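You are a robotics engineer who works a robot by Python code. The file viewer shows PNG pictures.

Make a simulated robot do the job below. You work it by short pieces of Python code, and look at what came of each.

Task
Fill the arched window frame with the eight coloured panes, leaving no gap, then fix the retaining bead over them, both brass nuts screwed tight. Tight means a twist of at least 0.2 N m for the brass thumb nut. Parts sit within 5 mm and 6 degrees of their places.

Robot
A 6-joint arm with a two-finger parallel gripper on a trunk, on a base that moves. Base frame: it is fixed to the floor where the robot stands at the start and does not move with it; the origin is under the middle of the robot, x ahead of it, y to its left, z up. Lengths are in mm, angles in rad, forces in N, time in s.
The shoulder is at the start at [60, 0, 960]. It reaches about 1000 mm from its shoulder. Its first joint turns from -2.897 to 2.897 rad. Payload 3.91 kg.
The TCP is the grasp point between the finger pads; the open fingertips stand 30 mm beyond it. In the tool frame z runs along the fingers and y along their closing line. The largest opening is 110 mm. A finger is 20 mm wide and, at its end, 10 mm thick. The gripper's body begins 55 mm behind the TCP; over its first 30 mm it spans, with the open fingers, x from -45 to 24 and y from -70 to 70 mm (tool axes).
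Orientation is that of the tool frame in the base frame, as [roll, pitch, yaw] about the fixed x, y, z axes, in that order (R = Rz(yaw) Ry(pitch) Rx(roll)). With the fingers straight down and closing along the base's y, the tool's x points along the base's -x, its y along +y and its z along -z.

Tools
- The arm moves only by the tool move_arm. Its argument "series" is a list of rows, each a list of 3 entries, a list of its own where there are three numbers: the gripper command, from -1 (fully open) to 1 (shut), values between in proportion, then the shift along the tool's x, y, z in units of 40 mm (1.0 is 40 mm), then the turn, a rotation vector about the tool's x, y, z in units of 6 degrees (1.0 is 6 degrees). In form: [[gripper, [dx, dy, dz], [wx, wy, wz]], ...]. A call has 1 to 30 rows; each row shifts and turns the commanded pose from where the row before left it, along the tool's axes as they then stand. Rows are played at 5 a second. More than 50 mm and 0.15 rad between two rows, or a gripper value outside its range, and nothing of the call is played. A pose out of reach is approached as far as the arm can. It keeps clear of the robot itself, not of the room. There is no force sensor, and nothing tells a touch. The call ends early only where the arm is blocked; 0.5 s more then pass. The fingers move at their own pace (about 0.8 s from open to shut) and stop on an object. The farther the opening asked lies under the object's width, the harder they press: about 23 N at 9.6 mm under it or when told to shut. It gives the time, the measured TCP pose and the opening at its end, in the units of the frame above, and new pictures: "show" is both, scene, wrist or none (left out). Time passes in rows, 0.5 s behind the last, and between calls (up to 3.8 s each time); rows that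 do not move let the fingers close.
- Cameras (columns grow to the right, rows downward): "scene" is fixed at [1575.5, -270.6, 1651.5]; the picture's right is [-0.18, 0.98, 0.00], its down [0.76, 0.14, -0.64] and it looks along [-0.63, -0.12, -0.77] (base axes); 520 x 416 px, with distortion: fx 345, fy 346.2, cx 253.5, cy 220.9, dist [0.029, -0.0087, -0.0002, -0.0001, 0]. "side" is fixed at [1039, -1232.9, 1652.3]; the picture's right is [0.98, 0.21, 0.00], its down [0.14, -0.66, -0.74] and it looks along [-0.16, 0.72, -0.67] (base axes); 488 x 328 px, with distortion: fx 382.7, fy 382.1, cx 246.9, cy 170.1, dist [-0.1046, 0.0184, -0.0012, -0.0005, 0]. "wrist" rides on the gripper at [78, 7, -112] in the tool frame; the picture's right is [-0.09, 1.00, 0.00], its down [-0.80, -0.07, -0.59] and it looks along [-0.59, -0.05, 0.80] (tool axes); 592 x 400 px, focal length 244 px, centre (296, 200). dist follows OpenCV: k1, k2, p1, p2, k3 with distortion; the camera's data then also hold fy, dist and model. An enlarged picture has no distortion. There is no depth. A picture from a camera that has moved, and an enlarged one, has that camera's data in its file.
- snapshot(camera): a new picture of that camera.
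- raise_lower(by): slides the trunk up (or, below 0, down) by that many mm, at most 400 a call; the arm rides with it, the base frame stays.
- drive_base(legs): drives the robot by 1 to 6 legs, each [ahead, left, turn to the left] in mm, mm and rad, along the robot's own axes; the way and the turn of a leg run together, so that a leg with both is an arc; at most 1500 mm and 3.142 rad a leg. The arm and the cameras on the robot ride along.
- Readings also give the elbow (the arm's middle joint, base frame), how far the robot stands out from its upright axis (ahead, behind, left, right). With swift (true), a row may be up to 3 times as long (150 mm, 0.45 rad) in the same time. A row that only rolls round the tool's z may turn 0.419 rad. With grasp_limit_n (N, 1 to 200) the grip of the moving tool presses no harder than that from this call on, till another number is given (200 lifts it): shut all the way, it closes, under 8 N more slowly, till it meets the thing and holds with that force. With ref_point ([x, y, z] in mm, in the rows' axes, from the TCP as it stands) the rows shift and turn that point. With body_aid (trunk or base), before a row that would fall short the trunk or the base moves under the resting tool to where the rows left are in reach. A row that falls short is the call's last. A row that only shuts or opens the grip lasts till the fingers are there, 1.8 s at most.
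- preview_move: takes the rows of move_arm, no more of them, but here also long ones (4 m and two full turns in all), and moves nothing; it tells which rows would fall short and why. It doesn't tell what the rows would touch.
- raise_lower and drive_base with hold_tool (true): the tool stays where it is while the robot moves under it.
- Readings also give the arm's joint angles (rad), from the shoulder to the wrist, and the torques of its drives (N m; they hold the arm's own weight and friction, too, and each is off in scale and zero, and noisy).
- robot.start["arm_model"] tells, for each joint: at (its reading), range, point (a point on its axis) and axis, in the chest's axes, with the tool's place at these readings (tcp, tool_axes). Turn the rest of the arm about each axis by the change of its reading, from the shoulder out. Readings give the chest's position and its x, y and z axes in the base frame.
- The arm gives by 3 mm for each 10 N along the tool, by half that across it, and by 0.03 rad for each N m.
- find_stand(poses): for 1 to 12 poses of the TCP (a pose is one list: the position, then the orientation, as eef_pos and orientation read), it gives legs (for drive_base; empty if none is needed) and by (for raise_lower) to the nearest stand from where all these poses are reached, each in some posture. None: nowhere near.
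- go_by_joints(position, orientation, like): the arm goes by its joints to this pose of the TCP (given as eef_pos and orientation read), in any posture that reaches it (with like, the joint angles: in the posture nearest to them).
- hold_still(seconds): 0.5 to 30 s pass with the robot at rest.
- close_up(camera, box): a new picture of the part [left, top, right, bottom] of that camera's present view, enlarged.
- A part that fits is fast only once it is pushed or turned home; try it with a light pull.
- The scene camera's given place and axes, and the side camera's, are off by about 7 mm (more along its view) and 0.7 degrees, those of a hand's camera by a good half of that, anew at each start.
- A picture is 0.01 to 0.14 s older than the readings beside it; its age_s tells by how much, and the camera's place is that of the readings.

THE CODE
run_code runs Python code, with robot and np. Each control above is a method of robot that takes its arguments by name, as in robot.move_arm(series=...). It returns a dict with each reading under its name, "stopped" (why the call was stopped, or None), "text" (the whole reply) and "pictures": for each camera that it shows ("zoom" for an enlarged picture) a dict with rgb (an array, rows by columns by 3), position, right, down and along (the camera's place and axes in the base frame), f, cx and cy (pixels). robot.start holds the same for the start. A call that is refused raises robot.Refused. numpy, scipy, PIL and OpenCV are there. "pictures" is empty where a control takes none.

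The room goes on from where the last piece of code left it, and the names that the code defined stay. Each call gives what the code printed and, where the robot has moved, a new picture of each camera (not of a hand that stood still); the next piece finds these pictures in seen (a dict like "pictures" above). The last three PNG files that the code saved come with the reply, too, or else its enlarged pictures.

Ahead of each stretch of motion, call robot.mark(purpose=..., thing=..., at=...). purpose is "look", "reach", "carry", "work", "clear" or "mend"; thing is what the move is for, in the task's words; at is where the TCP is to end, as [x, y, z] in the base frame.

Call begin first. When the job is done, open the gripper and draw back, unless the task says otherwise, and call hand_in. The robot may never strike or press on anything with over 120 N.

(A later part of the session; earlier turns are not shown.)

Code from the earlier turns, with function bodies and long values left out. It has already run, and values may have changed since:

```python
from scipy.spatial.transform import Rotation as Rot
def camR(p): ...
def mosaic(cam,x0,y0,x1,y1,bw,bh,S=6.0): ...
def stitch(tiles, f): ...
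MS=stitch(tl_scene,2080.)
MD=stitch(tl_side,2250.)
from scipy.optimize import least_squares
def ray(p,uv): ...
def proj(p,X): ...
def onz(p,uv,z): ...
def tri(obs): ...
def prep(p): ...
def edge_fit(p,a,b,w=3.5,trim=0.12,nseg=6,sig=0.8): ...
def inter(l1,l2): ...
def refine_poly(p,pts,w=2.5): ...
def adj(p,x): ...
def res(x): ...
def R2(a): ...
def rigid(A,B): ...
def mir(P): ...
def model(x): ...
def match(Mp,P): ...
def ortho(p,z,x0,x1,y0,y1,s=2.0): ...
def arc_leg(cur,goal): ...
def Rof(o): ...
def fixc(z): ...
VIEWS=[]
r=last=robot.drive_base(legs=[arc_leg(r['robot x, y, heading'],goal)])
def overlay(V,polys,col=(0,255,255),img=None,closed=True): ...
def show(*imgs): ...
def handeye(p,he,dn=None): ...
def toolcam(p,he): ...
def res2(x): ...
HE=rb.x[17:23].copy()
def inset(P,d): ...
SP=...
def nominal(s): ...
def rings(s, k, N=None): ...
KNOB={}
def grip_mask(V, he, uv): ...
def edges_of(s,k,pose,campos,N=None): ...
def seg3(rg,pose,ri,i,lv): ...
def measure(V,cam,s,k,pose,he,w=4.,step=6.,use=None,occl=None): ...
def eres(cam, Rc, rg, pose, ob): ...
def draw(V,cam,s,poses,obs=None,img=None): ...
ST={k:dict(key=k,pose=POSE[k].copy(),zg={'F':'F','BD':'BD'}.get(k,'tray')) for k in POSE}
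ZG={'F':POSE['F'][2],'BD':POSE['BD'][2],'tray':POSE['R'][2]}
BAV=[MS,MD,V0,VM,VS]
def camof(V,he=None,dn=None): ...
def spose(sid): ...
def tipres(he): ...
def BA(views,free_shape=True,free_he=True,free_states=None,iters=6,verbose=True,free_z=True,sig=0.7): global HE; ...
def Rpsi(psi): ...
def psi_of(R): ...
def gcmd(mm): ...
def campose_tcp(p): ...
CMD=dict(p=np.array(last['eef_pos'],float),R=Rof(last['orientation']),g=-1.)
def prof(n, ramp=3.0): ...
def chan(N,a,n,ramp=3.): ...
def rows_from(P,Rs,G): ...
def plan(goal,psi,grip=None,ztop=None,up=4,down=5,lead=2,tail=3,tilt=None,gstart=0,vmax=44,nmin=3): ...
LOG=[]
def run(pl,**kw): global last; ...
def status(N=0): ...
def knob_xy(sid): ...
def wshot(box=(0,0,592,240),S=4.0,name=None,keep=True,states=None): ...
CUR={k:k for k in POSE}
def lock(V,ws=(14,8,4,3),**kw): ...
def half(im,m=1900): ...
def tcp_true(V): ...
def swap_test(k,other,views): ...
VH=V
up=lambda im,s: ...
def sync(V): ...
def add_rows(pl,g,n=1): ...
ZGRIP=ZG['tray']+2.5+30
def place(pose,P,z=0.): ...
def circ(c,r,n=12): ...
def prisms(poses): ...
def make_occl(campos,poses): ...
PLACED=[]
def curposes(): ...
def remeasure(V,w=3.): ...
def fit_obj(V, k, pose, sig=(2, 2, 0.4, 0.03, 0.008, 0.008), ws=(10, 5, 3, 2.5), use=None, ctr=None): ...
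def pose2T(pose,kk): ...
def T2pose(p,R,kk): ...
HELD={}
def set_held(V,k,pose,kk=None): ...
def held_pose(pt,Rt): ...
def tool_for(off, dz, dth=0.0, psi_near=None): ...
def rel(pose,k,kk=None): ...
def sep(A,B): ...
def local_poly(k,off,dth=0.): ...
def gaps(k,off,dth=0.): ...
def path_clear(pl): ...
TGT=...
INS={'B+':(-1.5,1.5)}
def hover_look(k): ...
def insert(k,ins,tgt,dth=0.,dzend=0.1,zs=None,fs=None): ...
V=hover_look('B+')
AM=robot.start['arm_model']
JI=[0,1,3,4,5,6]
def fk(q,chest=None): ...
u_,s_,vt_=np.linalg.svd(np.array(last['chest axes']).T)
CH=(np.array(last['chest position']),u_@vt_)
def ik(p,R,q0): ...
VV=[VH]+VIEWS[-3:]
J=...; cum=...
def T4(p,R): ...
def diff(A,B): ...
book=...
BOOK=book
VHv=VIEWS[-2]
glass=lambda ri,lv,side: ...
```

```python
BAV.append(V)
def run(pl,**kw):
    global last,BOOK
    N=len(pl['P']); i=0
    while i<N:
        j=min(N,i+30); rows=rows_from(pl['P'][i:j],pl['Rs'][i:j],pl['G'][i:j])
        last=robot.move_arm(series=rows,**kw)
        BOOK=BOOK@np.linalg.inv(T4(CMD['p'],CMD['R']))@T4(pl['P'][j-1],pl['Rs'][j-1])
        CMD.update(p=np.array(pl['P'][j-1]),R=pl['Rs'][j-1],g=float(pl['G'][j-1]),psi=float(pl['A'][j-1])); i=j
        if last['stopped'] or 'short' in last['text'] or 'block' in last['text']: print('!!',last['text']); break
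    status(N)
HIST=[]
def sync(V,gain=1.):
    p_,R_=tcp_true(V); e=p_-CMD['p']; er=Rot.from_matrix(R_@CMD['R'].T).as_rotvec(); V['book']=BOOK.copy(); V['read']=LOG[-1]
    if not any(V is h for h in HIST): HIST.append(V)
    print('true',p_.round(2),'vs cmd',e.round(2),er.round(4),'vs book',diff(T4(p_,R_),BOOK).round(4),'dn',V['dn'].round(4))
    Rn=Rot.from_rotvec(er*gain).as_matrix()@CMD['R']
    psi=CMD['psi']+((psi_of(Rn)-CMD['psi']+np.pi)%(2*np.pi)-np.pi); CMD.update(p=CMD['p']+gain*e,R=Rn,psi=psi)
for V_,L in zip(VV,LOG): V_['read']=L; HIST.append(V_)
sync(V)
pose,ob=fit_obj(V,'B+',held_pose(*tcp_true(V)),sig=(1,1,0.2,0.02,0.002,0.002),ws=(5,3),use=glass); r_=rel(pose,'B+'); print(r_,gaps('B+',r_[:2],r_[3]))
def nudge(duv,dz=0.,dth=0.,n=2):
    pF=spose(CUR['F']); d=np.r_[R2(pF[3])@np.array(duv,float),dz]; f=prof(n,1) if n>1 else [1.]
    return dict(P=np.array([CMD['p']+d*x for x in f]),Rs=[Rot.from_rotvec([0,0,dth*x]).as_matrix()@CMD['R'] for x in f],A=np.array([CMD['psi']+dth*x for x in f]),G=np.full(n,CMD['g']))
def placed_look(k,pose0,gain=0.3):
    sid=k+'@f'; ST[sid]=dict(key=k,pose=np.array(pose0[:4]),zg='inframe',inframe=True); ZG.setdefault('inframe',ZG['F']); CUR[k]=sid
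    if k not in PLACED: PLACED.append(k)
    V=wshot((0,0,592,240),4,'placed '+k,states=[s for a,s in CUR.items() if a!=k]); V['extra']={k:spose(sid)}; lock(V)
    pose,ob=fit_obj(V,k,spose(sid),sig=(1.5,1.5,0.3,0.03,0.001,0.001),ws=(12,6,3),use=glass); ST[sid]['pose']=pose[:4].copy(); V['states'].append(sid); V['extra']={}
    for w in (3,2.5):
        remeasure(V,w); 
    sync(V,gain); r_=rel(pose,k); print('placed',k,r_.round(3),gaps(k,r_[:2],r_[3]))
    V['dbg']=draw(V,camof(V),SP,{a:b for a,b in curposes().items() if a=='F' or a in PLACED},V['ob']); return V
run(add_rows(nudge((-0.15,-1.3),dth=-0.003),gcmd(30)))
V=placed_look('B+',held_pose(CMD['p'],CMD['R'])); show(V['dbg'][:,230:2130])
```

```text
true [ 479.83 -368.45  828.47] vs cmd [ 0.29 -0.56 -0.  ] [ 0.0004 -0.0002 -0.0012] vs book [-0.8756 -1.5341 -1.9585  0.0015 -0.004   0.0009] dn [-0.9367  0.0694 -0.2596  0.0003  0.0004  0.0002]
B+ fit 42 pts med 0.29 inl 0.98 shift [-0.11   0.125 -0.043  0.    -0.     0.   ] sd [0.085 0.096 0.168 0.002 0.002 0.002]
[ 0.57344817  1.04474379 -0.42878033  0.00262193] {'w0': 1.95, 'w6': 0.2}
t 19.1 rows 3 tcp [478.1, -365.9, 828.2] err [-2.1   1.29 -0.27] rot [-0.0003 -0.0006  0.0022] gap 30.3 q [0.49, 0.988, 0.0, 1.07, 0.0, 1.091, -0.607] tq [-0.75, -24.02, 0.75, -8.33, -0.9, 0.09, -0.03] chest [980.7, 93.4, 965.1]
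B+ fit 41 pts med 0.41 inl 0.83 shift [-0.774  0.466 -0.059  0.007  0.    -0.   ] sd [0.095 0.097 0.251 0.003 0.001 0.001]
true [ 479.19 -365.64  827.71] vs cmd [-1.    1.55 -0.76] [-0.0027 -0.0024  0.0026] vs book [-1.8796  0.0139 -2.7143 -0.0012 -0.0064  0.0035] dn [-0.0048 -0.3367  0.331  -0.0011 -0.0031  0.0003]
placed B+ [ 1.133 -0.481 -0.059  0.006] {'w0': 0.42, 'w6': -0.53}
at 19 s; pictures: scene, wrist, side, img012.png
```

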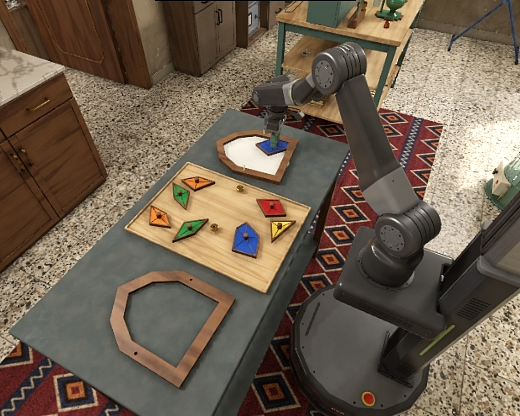

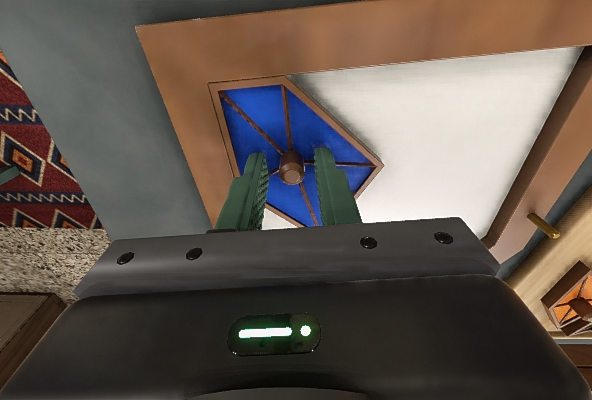

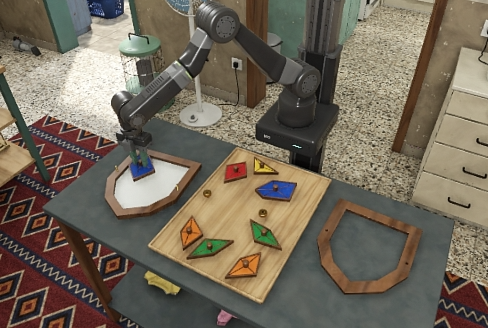

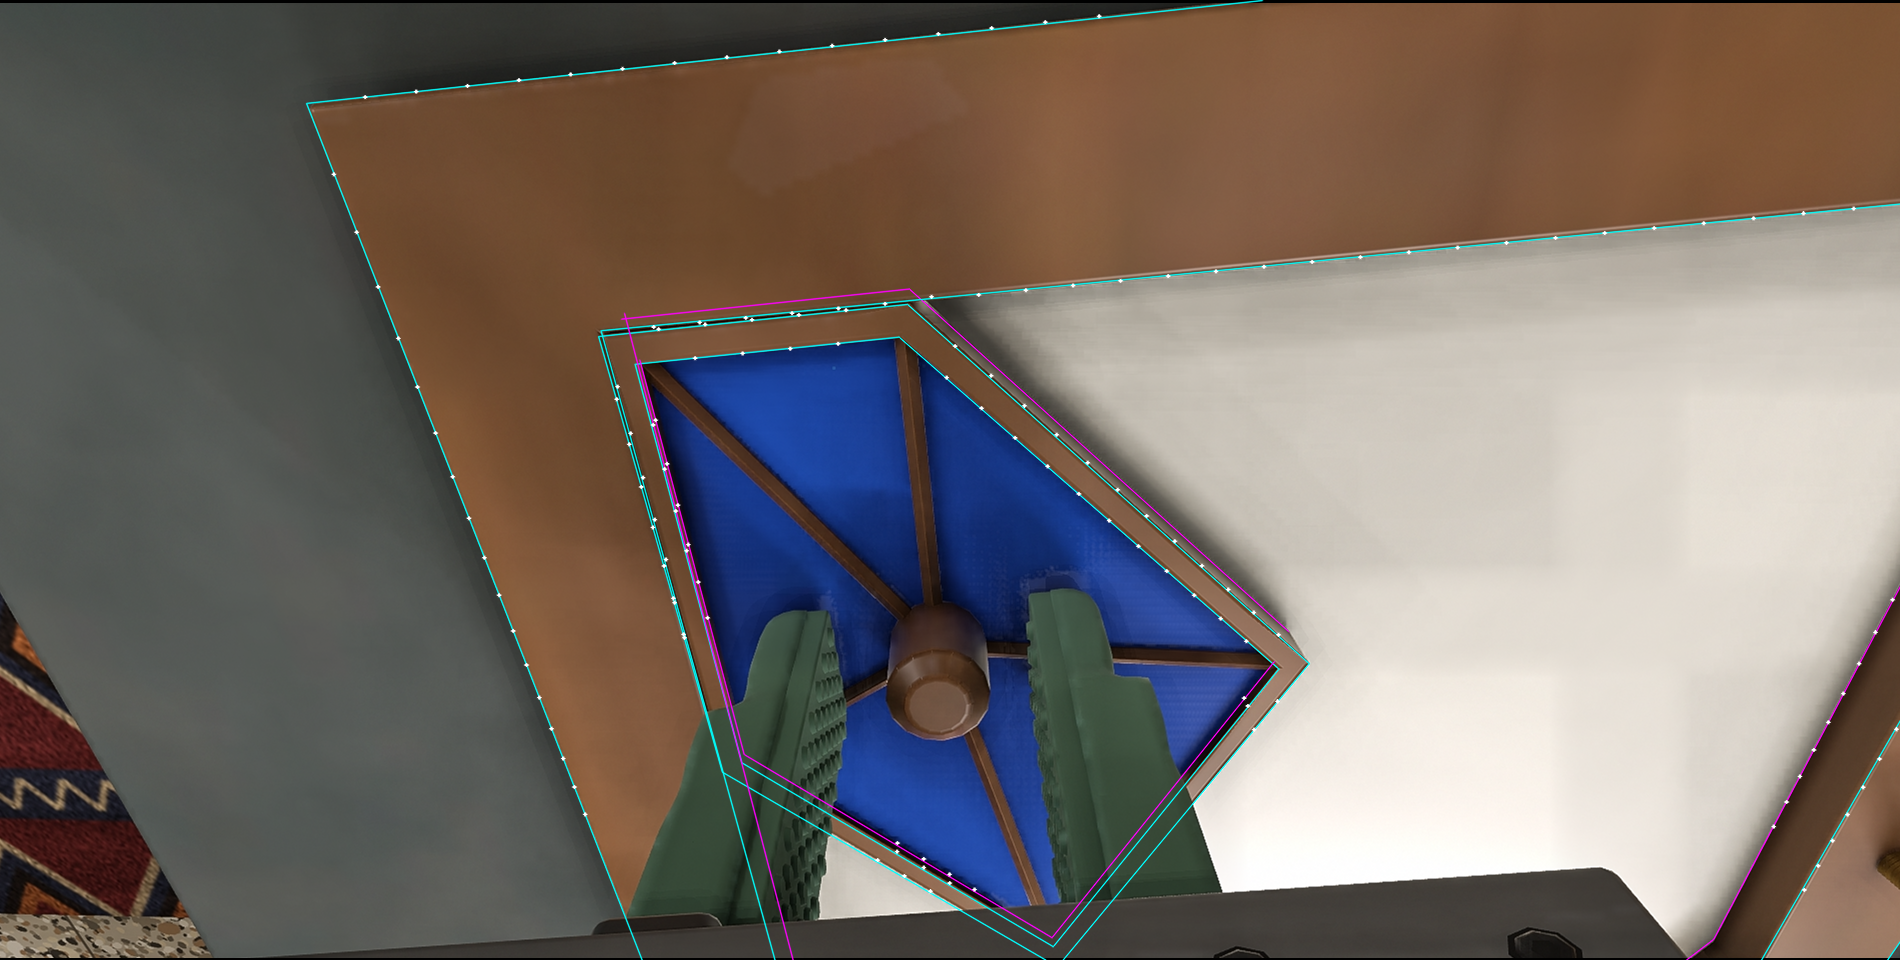

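```python
inner=lambda ri,lv,side: ri==1
def fit_obj(V,k,pose,sig=(2,2,0.4,0.03,0.008,0.008),ws=(10,5,3,2.5),use=None,ctr=None,coarse=None,verbose=True,others={}):
    cam=camof(V); Rc=camR(cam); rg=rings(SP,k); kk=KNOB[k] if ctr is None else ctr
    def mk(x): return np.r_[x[:2]-R2(x[3])@kk,x[2:6],kk]
    x0=np.r_[place(pose,kk)[0],pose[3],pose[4:6] if len(pose)>4 else [0,0]]; x=x0.copy(); sig=np.array(sig,float)
    for w in ws:
        u=(coarse or glass) if w>4.5 else (use or (lambda ri,lv,side: ri==1 or (lv==0 and side<0)))
        ob=measure(V,cam,SP,k,mk(x),HE,w=w,step=4.,use=u,occl=make_occl(cam['position'],dict(others,**{k:mk(x)})))
        wt=np.sqrt(ob[:,5]*np.where((ob[:,2]>0)&(w<=4.5),0.15,1)*0.3); c=max(1,w/4)
        def f(x):
            r_=eres(cam,Rc,rg,mk(x),ob); return np.r_[np.sign(r_)*c*np.sqrt(np.log1p((r_/c)**2))*wt,(x-x0)/sig]
        r_=least_squares(f,x,x_scale=sig); x=r_.x
    e=eres(cam,Rc,rg,mk(x),ob); sd=np.sqrt(np.diag(np.linalg.inv(r_.jac.T@r_.jac)))
    if verbose: print(k,'fit',len(ob),'pts med',np.median(np.abs(e)).round(2),'inl',(np.abs(e)<1).mean().round(2),'shift',(x-x0).round(3),'sd',sd.round(3))
    return mk(x),ob
def fixshot(cam,pts,margin=6):
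    base=MS if cam=='scene' else MD; P0=robot.start['pictures'][cam]; c=adj({k:base[k] for k in ('position','right','down','along','f','cx','cy')},base['dn'])
    uv=proj(c,pts); xy=(uv-[c['cx'],c['cy']])/c['f']; r2=(xy**2).sum(1)[:,None]; b=xy*(1+P0['dist'][0]*r2+P0['dist'][1]*r2**2)*P0['f']+[P0['cx'],P0['cy']]
    x0,y0=b.min(0)-margin; x1,y1=b.max(0)+margin; bw,bh=(86,69) if cam=='scene' else (81,54)
    nx=max(1,int(np.ceil((x1-x0-bw)/(bw*0.85)))+1); ny=max(1,int(np.ceil((y1-y0-bh)/(bh*0.85)))+1)
    xs=np.linspace(x0,x1-bw,nx) if nx>1 else [(x0+x1-bw)/2]; ys=np.linspace(y0,y1-bh,ny) if ny>1 else [(y0+y1-bh)/2]
    T=[robot.close_up(camera=cam,box=[int(x),int(y),int(x)+bw,int(y)+bh])['pictures']['zoom'] for y in ys for x in xs]
    U=stitch(T,base['f']); U.update(kind='fix',dn=base['dn'].copy(),sig=base['sig'],name=cam); return U
def frame_pts(): P=rings(SP,'F')[0][0]; return np.vstack([place(spose(CUR['F']),P,-18),place(spose(CUR['F']),P,30)])
US=fixshot('scene',frame_pts()); UD=fixshot('side',frame_pts())
top=lambda ri,lv,side: lv==0
for U in (US,UD,MS,MD): fit_obj(U,'F',spose('F'),sig=(3,3,0.001,0.03,1e-5,1e-5),ws=(4,2.5),use=top,ctr=np.array([0,110.]))
pose,ob=fit_obj(V,'B+',spose('B+@f'),sig=(1.5,1.5,0.3,0.03,0.001,0.001),ws=(4,3),use=inner); r_=rel(pose,'B+'); print(r_,gaps('B+',r_[:2],r_[3])); ST['B+@f']['pose']=pose[:4].copy()
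z=robot.close_up(camera='wrist',box=[195,65,294,132])['pictures']['zoom']
show(up(z['rgb'],2),US['rgb'])
```

```text
F fit 372 pts med 0.19 inl 0.97 shift [ 0.166  0.143  0.    -0.     0.    -0.   ] sd [0.125 0.106 0.001 0.001 0.    0.   ]
F fit 393 pts med 0.19 inl 0.92 shift [ 0.053 -0.081  0.     0.002  0.    -0.   ] sd [0.09  0.107 0.001 0.001 0.    0.   ]
F fit 384 pts med 0.17 inl 1.0 shift [ 0.086 -0.01  -0.     0.    -0.    -0.   ] sd [0.122 0.101 0.001 0.001 0.    0.   ]
F fit 404 pts med 0.2 inl 0.98 shift [ 0.047 -0.07  -0.     0.002  0.     0.   ] sd [0.087 0.102 0.001 0.001 0.    0.   ]
B+ fit 54 pts med 0.37 inl 0.59 shift [ 0.077 -0.091 -0.209 -0.001 -0.    -0.   ] sd [0.098 0.103 0.248 0.003 0.001 0.001]
[ 1.04135058 -0.40343365 -0.20894642  0.00452959] {'w0': 0.5, 'w6': -0.37}
at 19 s; pictures: img013.png, img014.png
```

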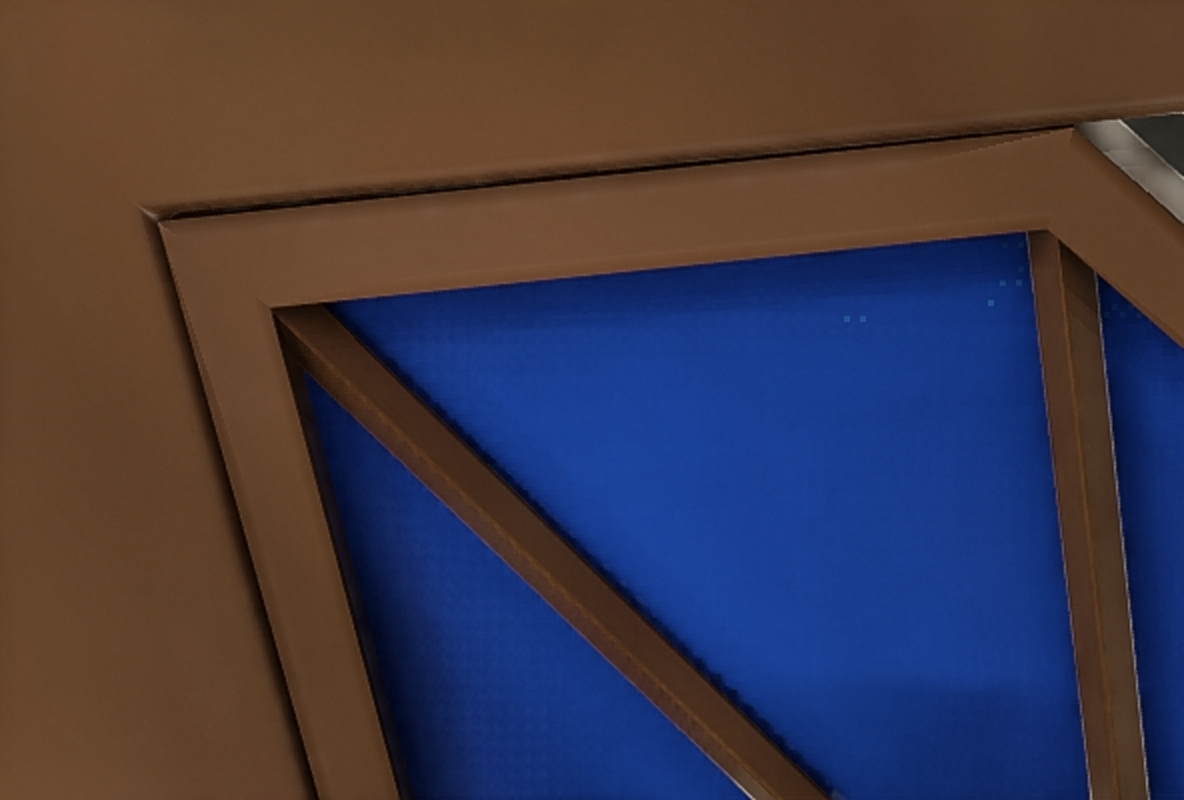

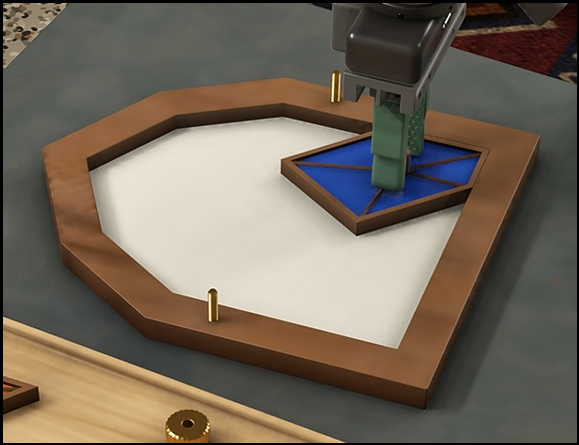

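```python
def fetch(k,psi_deg,op=34):
    g=np.r_[knob_xy(CUR[k]),ZG['tray']+2.7+30]
    robot.mark(purpose='reach',thing=LABEL[k],at=g.tolist())
    pl=add_rows(plan(g,np.radians(psi_deg),gcmd(op),ztop=ZGRIP+52,up=4,down=6,lead=2,tail=4,gstart=2),1.)
    pv=robot.preview_move(series=rows_from(pl['P'],pl['Rs'],pl['G'])[:30])['text']
    assert 'every row is in reach' in pv, pv
    run(pl); assert 13<last['finger_gap']<17
    V=wshot((0,0,592,240),4,'grip '+k,states=[s for a,s in CUR.items() if a!=k]); V['extra']={k:spose(CUR[k])}; lock(V)
    pose,ob=fit_obj(V,k,spose(CUR[k]),sig=(2,2,0.15,0.03,0.002,0.002),ws=(16,8,4,3)); V['held']=(k,pose,ob)
    sync(V,0.3); set_held(V,k,pose)
    V['dbg']=draw(V,camof(V),SP,dict(curposes(),**{k:pose}),dict(V['ob'],held=ob)); return V
def carry(k,ins,psi_near,hov=20.):
    pt,psi,tl=tool_for(ins,hov,psi_near=np.radians(psi_near))
    pl=plan(pt,psi,ztop=ZGRIP+62,tilt=tl); pc=path_clear(pl); print('to',pt.round(1),np.degrees(psi).round(1),len(pl['P']),pc,gaps(k,ins))
    assert pc[0]>4
    pv=robot.preview_move(series=rows_from(pl['P'],pl['Rs'],pl['G'])[:30])['text']; assert 'every row is in reach' in pv, pv
    robot.mark(purpose='carry',thing=LABEL[k],at=(pt-[0,0,hov]).tolist()); run(pl)
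def hover_look(k,gain=0.5,low=False):
    V=wshot((0,0,592,240),4,'hover '+k,states=[s for a,s in CUR.items() if a!=k])
    V['extra']={k:held_pose(*tcp_true(V))}; lock(V)
    pose,ob=fit_obj(V,k,held_pose(*tcp_true(V)),sig=(1,1,0.2,0.02,0.003,0.003),ws=(8,4,3),use=inner if low else None); V['extra']={k:pose}; V['held']=(k,pose,ob)
    sync(V,gain); set_held(V,k,pose); r_=rel(pose,k); print('rel',r_.round(3),'slope',pose[4:6].round(4),'gaps',gaps(k,r_[:2],r_[3]),{s:len(o) for s,o in V['ob'].items() if len(o)})
    ps={a:b for a,b in curposes().items() if a=='F' or a in PLACED}; ps[k]=pose
    V['dbg']=draw(V,camof(V),SP,ps,dict(V['ob'],held=ob))
    return V
LABEL={'Y':'yellow pane','R':'red pane','B+':'blue pane','B-':'blue pane','G+':'green pane','G-':'green pane','O+':'orange pane','O-':'orange pane'}
BAV.append(V)
Vg=fetch('Y',-115)
INS['Y']=(-2.8,1.6)
carry('Y',INS['Y'],-90)
V=hover_look('Y'); show(half(Vg['dbg'],1500),V['dbg'][:,230:2130])
```

```text
t 23.8 rows 20 tcp [888.0, -297.7, 827.2] err [ 1.3  -2.01 -1.51] rot [ 0.0002  0.0028 -0.0045] gap 15.1 q [-0.251, 0.543, 0.0, 2.018, -0.003, 0.585, 0.41] tq [-0.38, -12.21, 0.84, -4.2, -0.42, 0.04, 0.0] chest [981.4, 92.9, 965.1]
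Y fit 58 pts med 0.21 inl 0.95 shift [ 1.763 -0.514 -0.004 -0.01  -0.     0.   ] sd [0.132 0.11  0.136 0.002 0.002 0.002]
true [ 888.26 -297.85  828.15] vs cmd [ 1.56 -2.15 -0.56] [-0.0019  0.0045 -0.0001] vs book [ 0.262  -2.5432 -0.7876 -0.0012 -0.0002  0.0016] dn [ 0.6403 -0.7087  0.549  -0.0015 -0.0012  0.001 ]
in hand [ 1.69 -0.4  32.14] up [-0.0036 -0.0033 -1.    ]
to [ 549.7 -349.4  848.1] -89.9 16 (np.float64(8.0), 15, 'B+') {'w0': 2.5, 'B+': 2.29}
t 27.5 rows 16 tcp [548.7, -348.9, 846.1] err [-0.97  0.49 -1.96] rot [ 0.0036 -0.0017 -0.0058] gap 15.1 q [0.422, 0.841, 0.0, 1.311, -0.005, 0.991, -0.7] tq [-0.67, -21.82, 0.88, -7.64, -0.84, 0.05, 0.0] chest [980.6, 93.2, 965.1]
Y fit 58 pts med 0.23 inl 0.95 shift [-0.057 -0.048 -0.011  0.001  0.     0.   ] sd [0.153 0.107 0.171 0.003 0.003 0.003]
true [ 549.75 -348.58  846.77] vs cmd [ 0.08  0.81 -1.3 ] [ 0.002   0.0004 -0.0042] vs book [-0.7236 -0.7808 -2.8211  0.0021 -0.0029 -0.0025] dn [-0.665  -0.4205  0.3218 -0.0013  0.0008  0.    ]
in hand [ 1.64 -0.45 32.15] up [-0.0035 -0.0033 -1.    ]
rel [-2.679  0.777 18.697 -0.003] slope [ 0.0008 -0.0018] gaps {'w0': 1.49, 'B+': 2.71} {'R': 1, 'B+@f': 43, 'F': 200}
at 27 s; pictures: scene, wrist, side, img015.png, img016.png
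```

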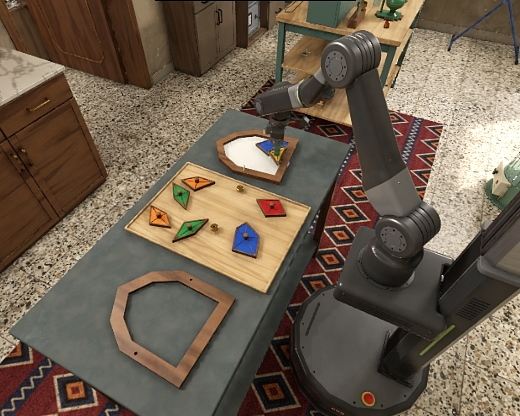

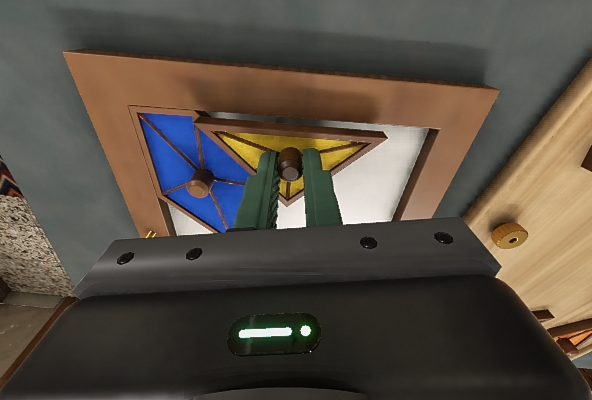

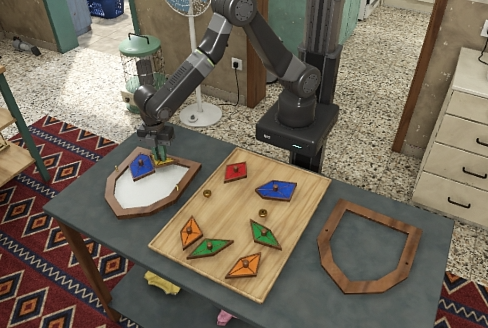

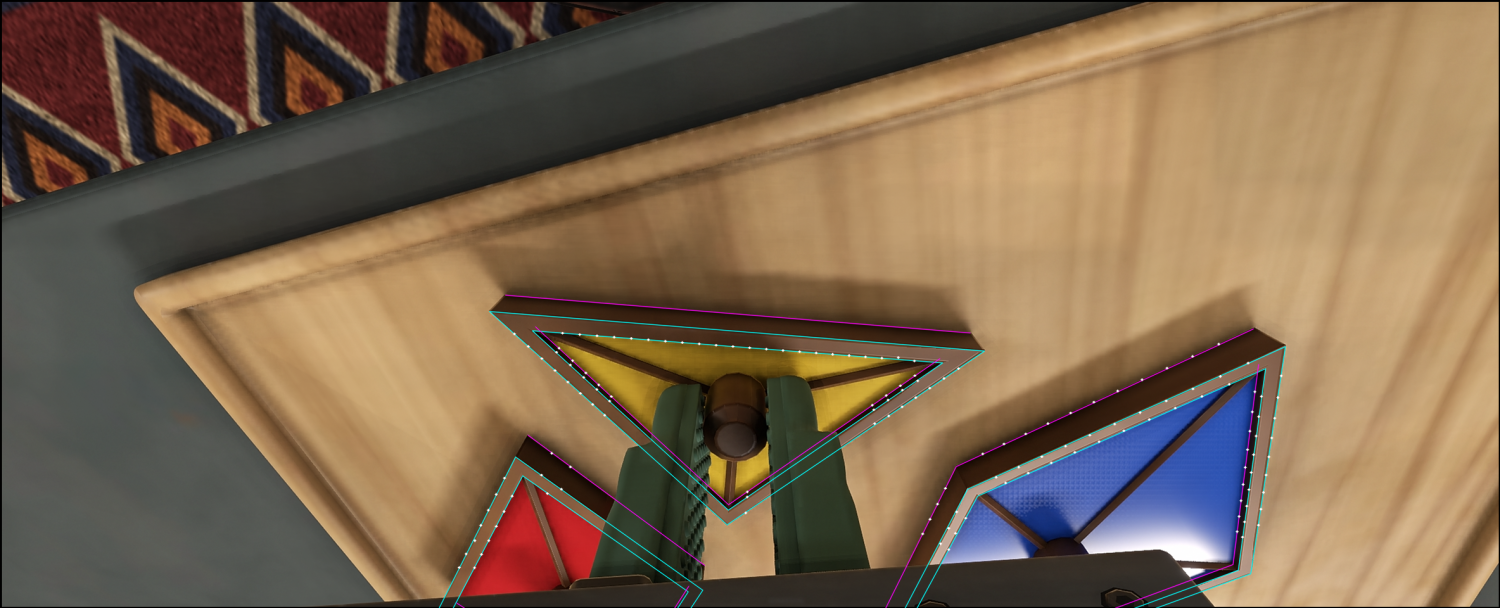

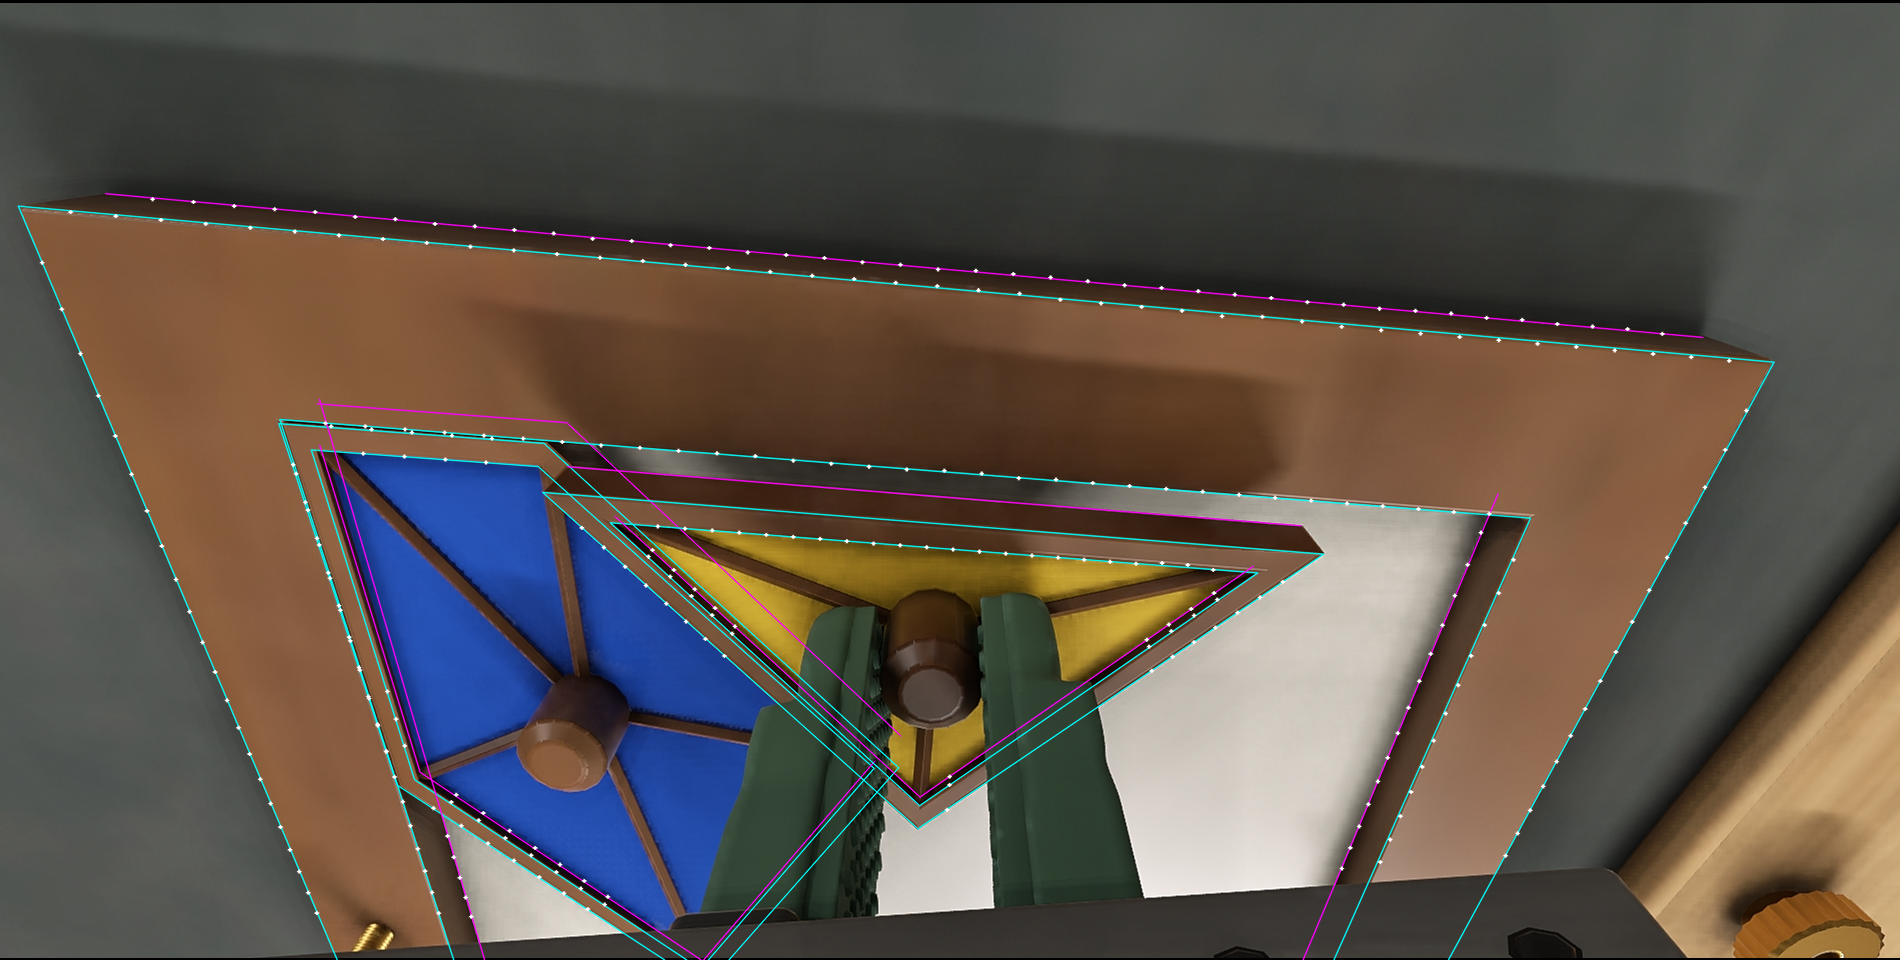

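```python
BAV.append(V)
run(insert('Y',INS['Y'],(0.3,-0.7),dzend=0.3))
V=hover_look('Y',low=True); show(V['dbg'][:,230:2130])
```

```text
t 29.4 rows 7 tcp [546.3, -347.3, 827.0] err [-0.75 -0.74 -1.37] rot [ 0.0005  0.0013 -0.004 ] gap 15.1 q [0.428, 0.869, 0.0, 1.319, -0.005, 0.951, -0.709] tq [0.39, -22.08, 0.79, -6.69, -0.76, 0.42, 0.02] chest [980.5, 93.1, 965.1]
Y fit 42 pts med 0.25 inl 0.95 shift [ 0.008 -0.009 -0.064  0.     0.    -0.   ] sd [0.19  0.11  0.187 0.003 0.003 0.003]
true [ 546.86 -346.86  828.59] vs cmd [-0.19 -0.31  0.22] [ 0.0019 -0.0005 -0.0014] vs book [-0.8976 -1.471  -1.9576  0.003  -0.0036 -0.0019] dn [ 0.0884  0.3033 -0.0407 -0.0001 -0.0022 -0.0006]
in hand [ 1.63 -0.45 32.22] up [-0.0035 -0.0032 -1.    ]
rel [ 0.422 -0.423  0.459 -0.001] slope [-0.0001 -0.002 ] gaps {'w0': 0.4, 'B+': 1.41} {'B+@f': 46, 'F': 182}
at 29 s; pictures: scene, wrist, side, img017.png
```

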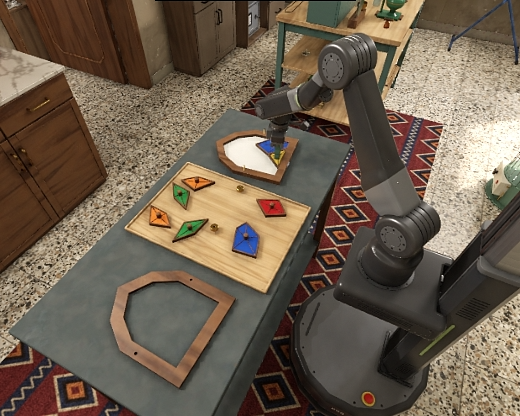

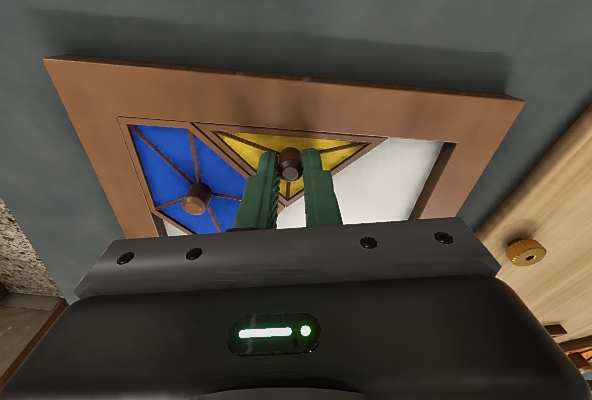

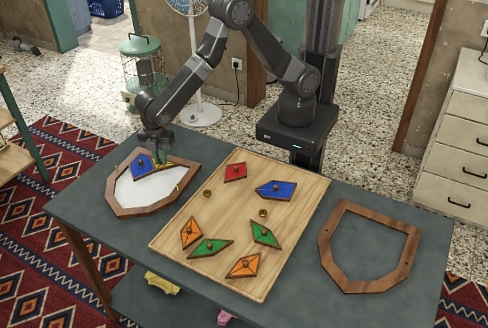

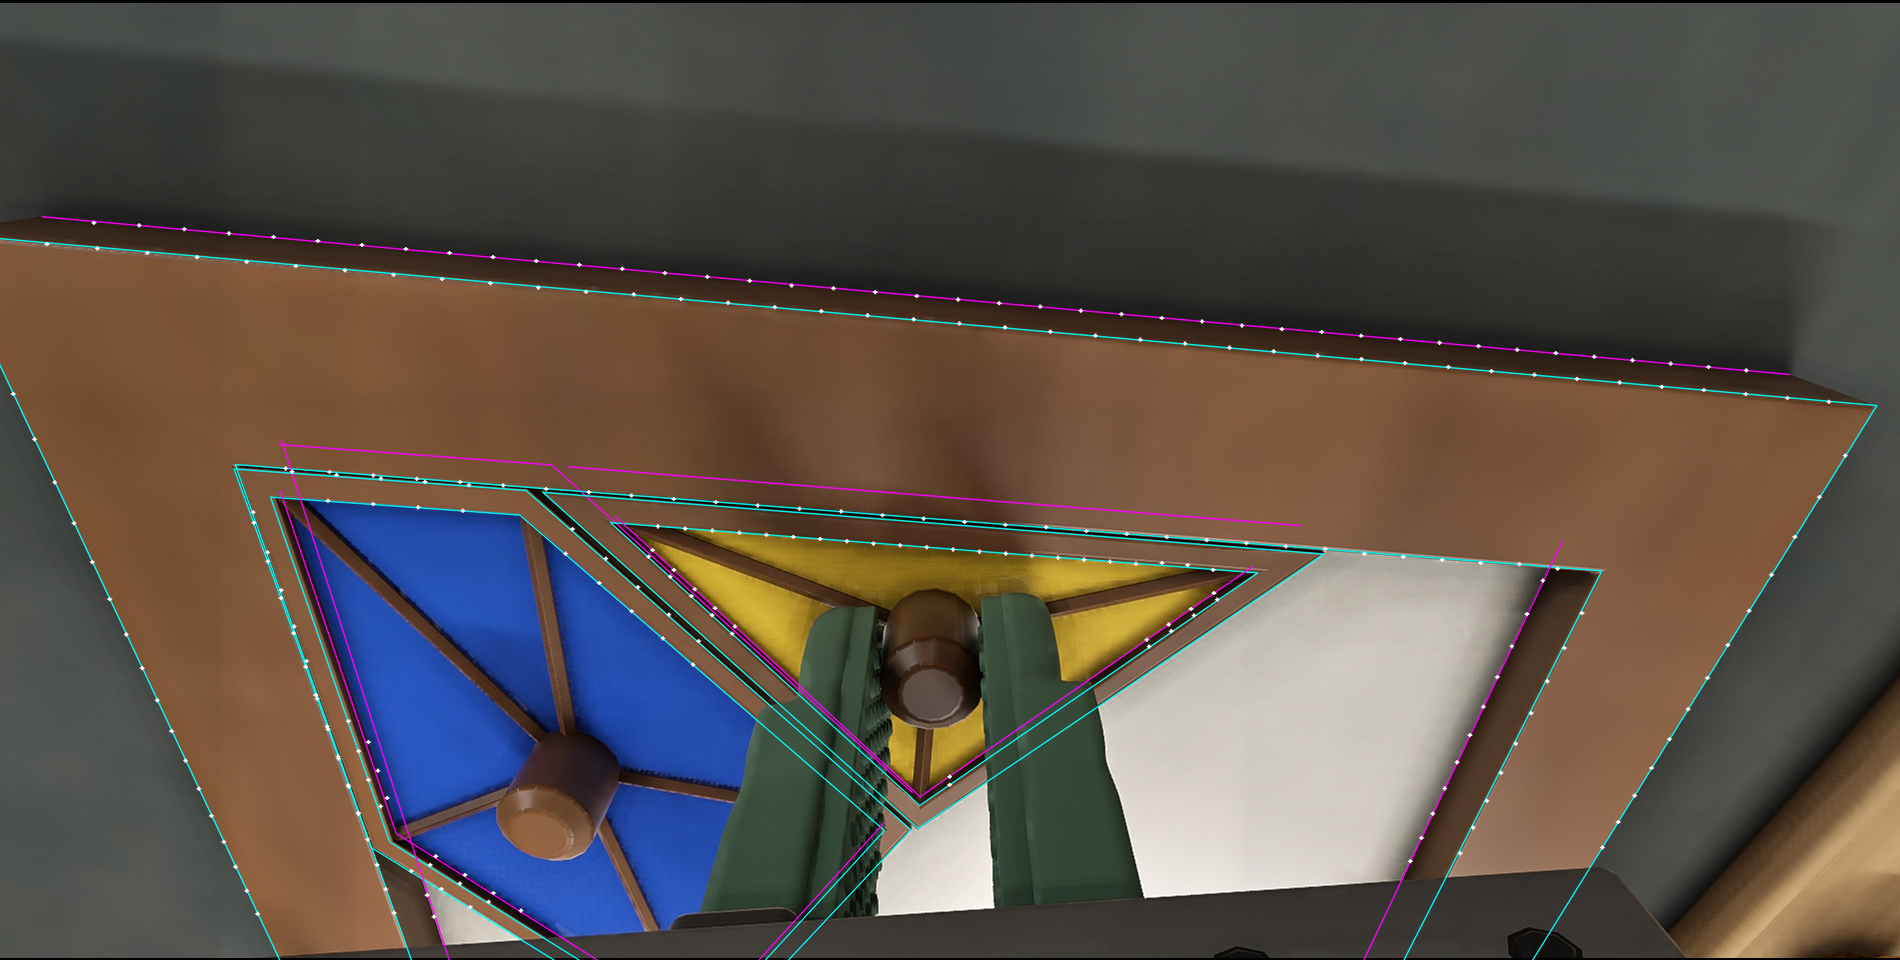

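```python
def mark_placed(k,pose):
    sid=k+'@f'; ST[sid]=dict(key=k,pose=np.array(pose[:4]),zg='inframe',inframe=True); CUR[k]=sid
    if k not in PLACED: PLACED.append(k)
def cat(a,b): return dict(P=np.vstack([a['P'],b['P']]),Rs=list(a['Rs'])+list(b['Rs']),G=np.r_[a['G'],b['G']],A=np.r_[a['A'],b['A']])
def still(g): return dict(P=np.array([CMD['p']]),Rs=[CMD['R']],G=np.array([g]),A=np.array([CMD['psi']]))
def release(op=34):
    robot.mark(purpose='clear',thing=LABEL[HELD['k']],at=(CMD['p']+[0,0,50]).tolist())
    run(still(gcmd(op)))
def refit_placed(V,skip=None):
    poses={a:b for a,b in curposes().items() if a!=skip}; poses.update(V.get('extra',{}))
    for j in PLACED:
        if j==skip or len(V['ob'].get(CUR[j],[]))<14: continue
        try: pose,ob=fit_obj(V,j,spose(CUR[j]),sig=(0.4,0.4,0.02,0.005,1e-4,1e-4),ws=(6,3),use=inner,verbose=False,others=poses)
        except Exception as ex: print(j,ex); continue
        a=rel(spose(CUR[j]),j); b=rel(pose,j); print('  ',j,len(ob),a[[0,1,3]].round(3),'->',b[[0,1,3]].round(3)); ST[CUR[j]]['pose']=pose[:4].copy()
BAV.append(V)
mark_placed('Y',V['held'][1]); release()
Vg=fetch('B-',-8)
INS['B-']=(1.5,3.0)
carry('B-',INS['B-'],-155)
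V=hover_look('B-'); refit_placed(V); show(half(Vg['dbg'],1500),V['dbg'][:,230:2130])
```

```text
t 30.2 rows 1 tcp [546.5, -347.4, 826.6] err [-0.45 -0.69 -1.88] rot [-0.0015  0.0016 -0.0013] gap 34.0 q [0.428, 0.871, 0.0, 1.319, -0.003, 0.949, -0.709] tq [-0.4, -22.04, 0.79, -6.99, -0.76, 0.0, 0.0] chest [980.6, 93.3, 965.1]
t 35.0 rows 20 tcp [946.4, -391.0, 826.9] err [-1.62  1.03 -1.81] rot [ 0.0023  0.0047 -0.003 ] gap 15.2 q [-0.398, 0.66, 0.0, 1.765, 0.002, 0.723, -1.314] tq [-0.43, -15.84, 0.84, -4.56, -0.41, 0.3, -0.05] chest [981.6, 93.0, 964.7]
B- fit 76 pts med 0.63 inl 0.72 shift [ 0.711 -0.612 -0.031  0.003 -0.001  0.   ] sd [0.092 0.061 0.132 0.002 0.002 0.002]
true [ 947.59 -392.41  828.18] vs cmd [-0.43 -0.38 -0.54] [-0.0006  0.0009 -0.0038] vs book [-1.2829 -2.1522 -1.3526  0.0015 -0.0025 -0.005 ] dn [-0.1491 -0.423   0.6302 -0.0018 -0.0002 -0.0007]
in hand [-1.19 -0.05 32.19] up [ 0.0001 -0.0013 -1.    ]
to [ 601.5 -389.7  848.1] -155.8 26 (np.float64(8.0), 25, 'Y') {'w0': 3.9, 'w1': 2.4, 'B+': 2.88, 'Y': 2.8}
t 40.7 rows 26 tcp [598.9, -389.4, 848.7] err [-2.6   0.31  0.59] rot [-0.0027 -0.0011 -0.0026] gap 15.1 q [0.305, 0.829, 0.0, 1.33, 0.002, 0.986, 0.56] tq [-0.53, -21.78, 0.86, -8.04, -0.77, -0.07, -0.02] chest [979.4, 92.7, 964.3]
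B- fit 77 pts med 0.54 inl 0.81 shift [ 0.011 -0.012 -0.051 -0.    -0.002  0.   ] sd [0.079 0.075 0.159 0.002 0.003 0.003]
true [ 601.47 -390.13  848.48] vs cmd [-0.03 -0.42  0.37] [-0.0023 -0.0014 -0.0031] vs book [-1.0634 -1.5546 -1.6781 -0.0004 -0.0045 -0.0053] dn [ 1.2029 -1.1365  0.5276 -0.0017  0.     -0.0013]
in hand [-1.18 -0.03 32.25] up [-0.0012 -0.0025 -1.    ]
rel [ 1.386  3.492 20.316 -0.004] slope [-0.0035  0.0023] gaps {'w0': 4.39, 'w1': 2.11, 'B+': 3.1, 'Y': 3.19} {'Y@f': 42, 'B+@f': 5, 'F': 122}
   Y 33 [ 0.422 -0.423 -0.001] -> [ 0.266 -0.353 -0.003]
at 41 s; pictures: scene, wrist, side, img018.png, img019.png
```

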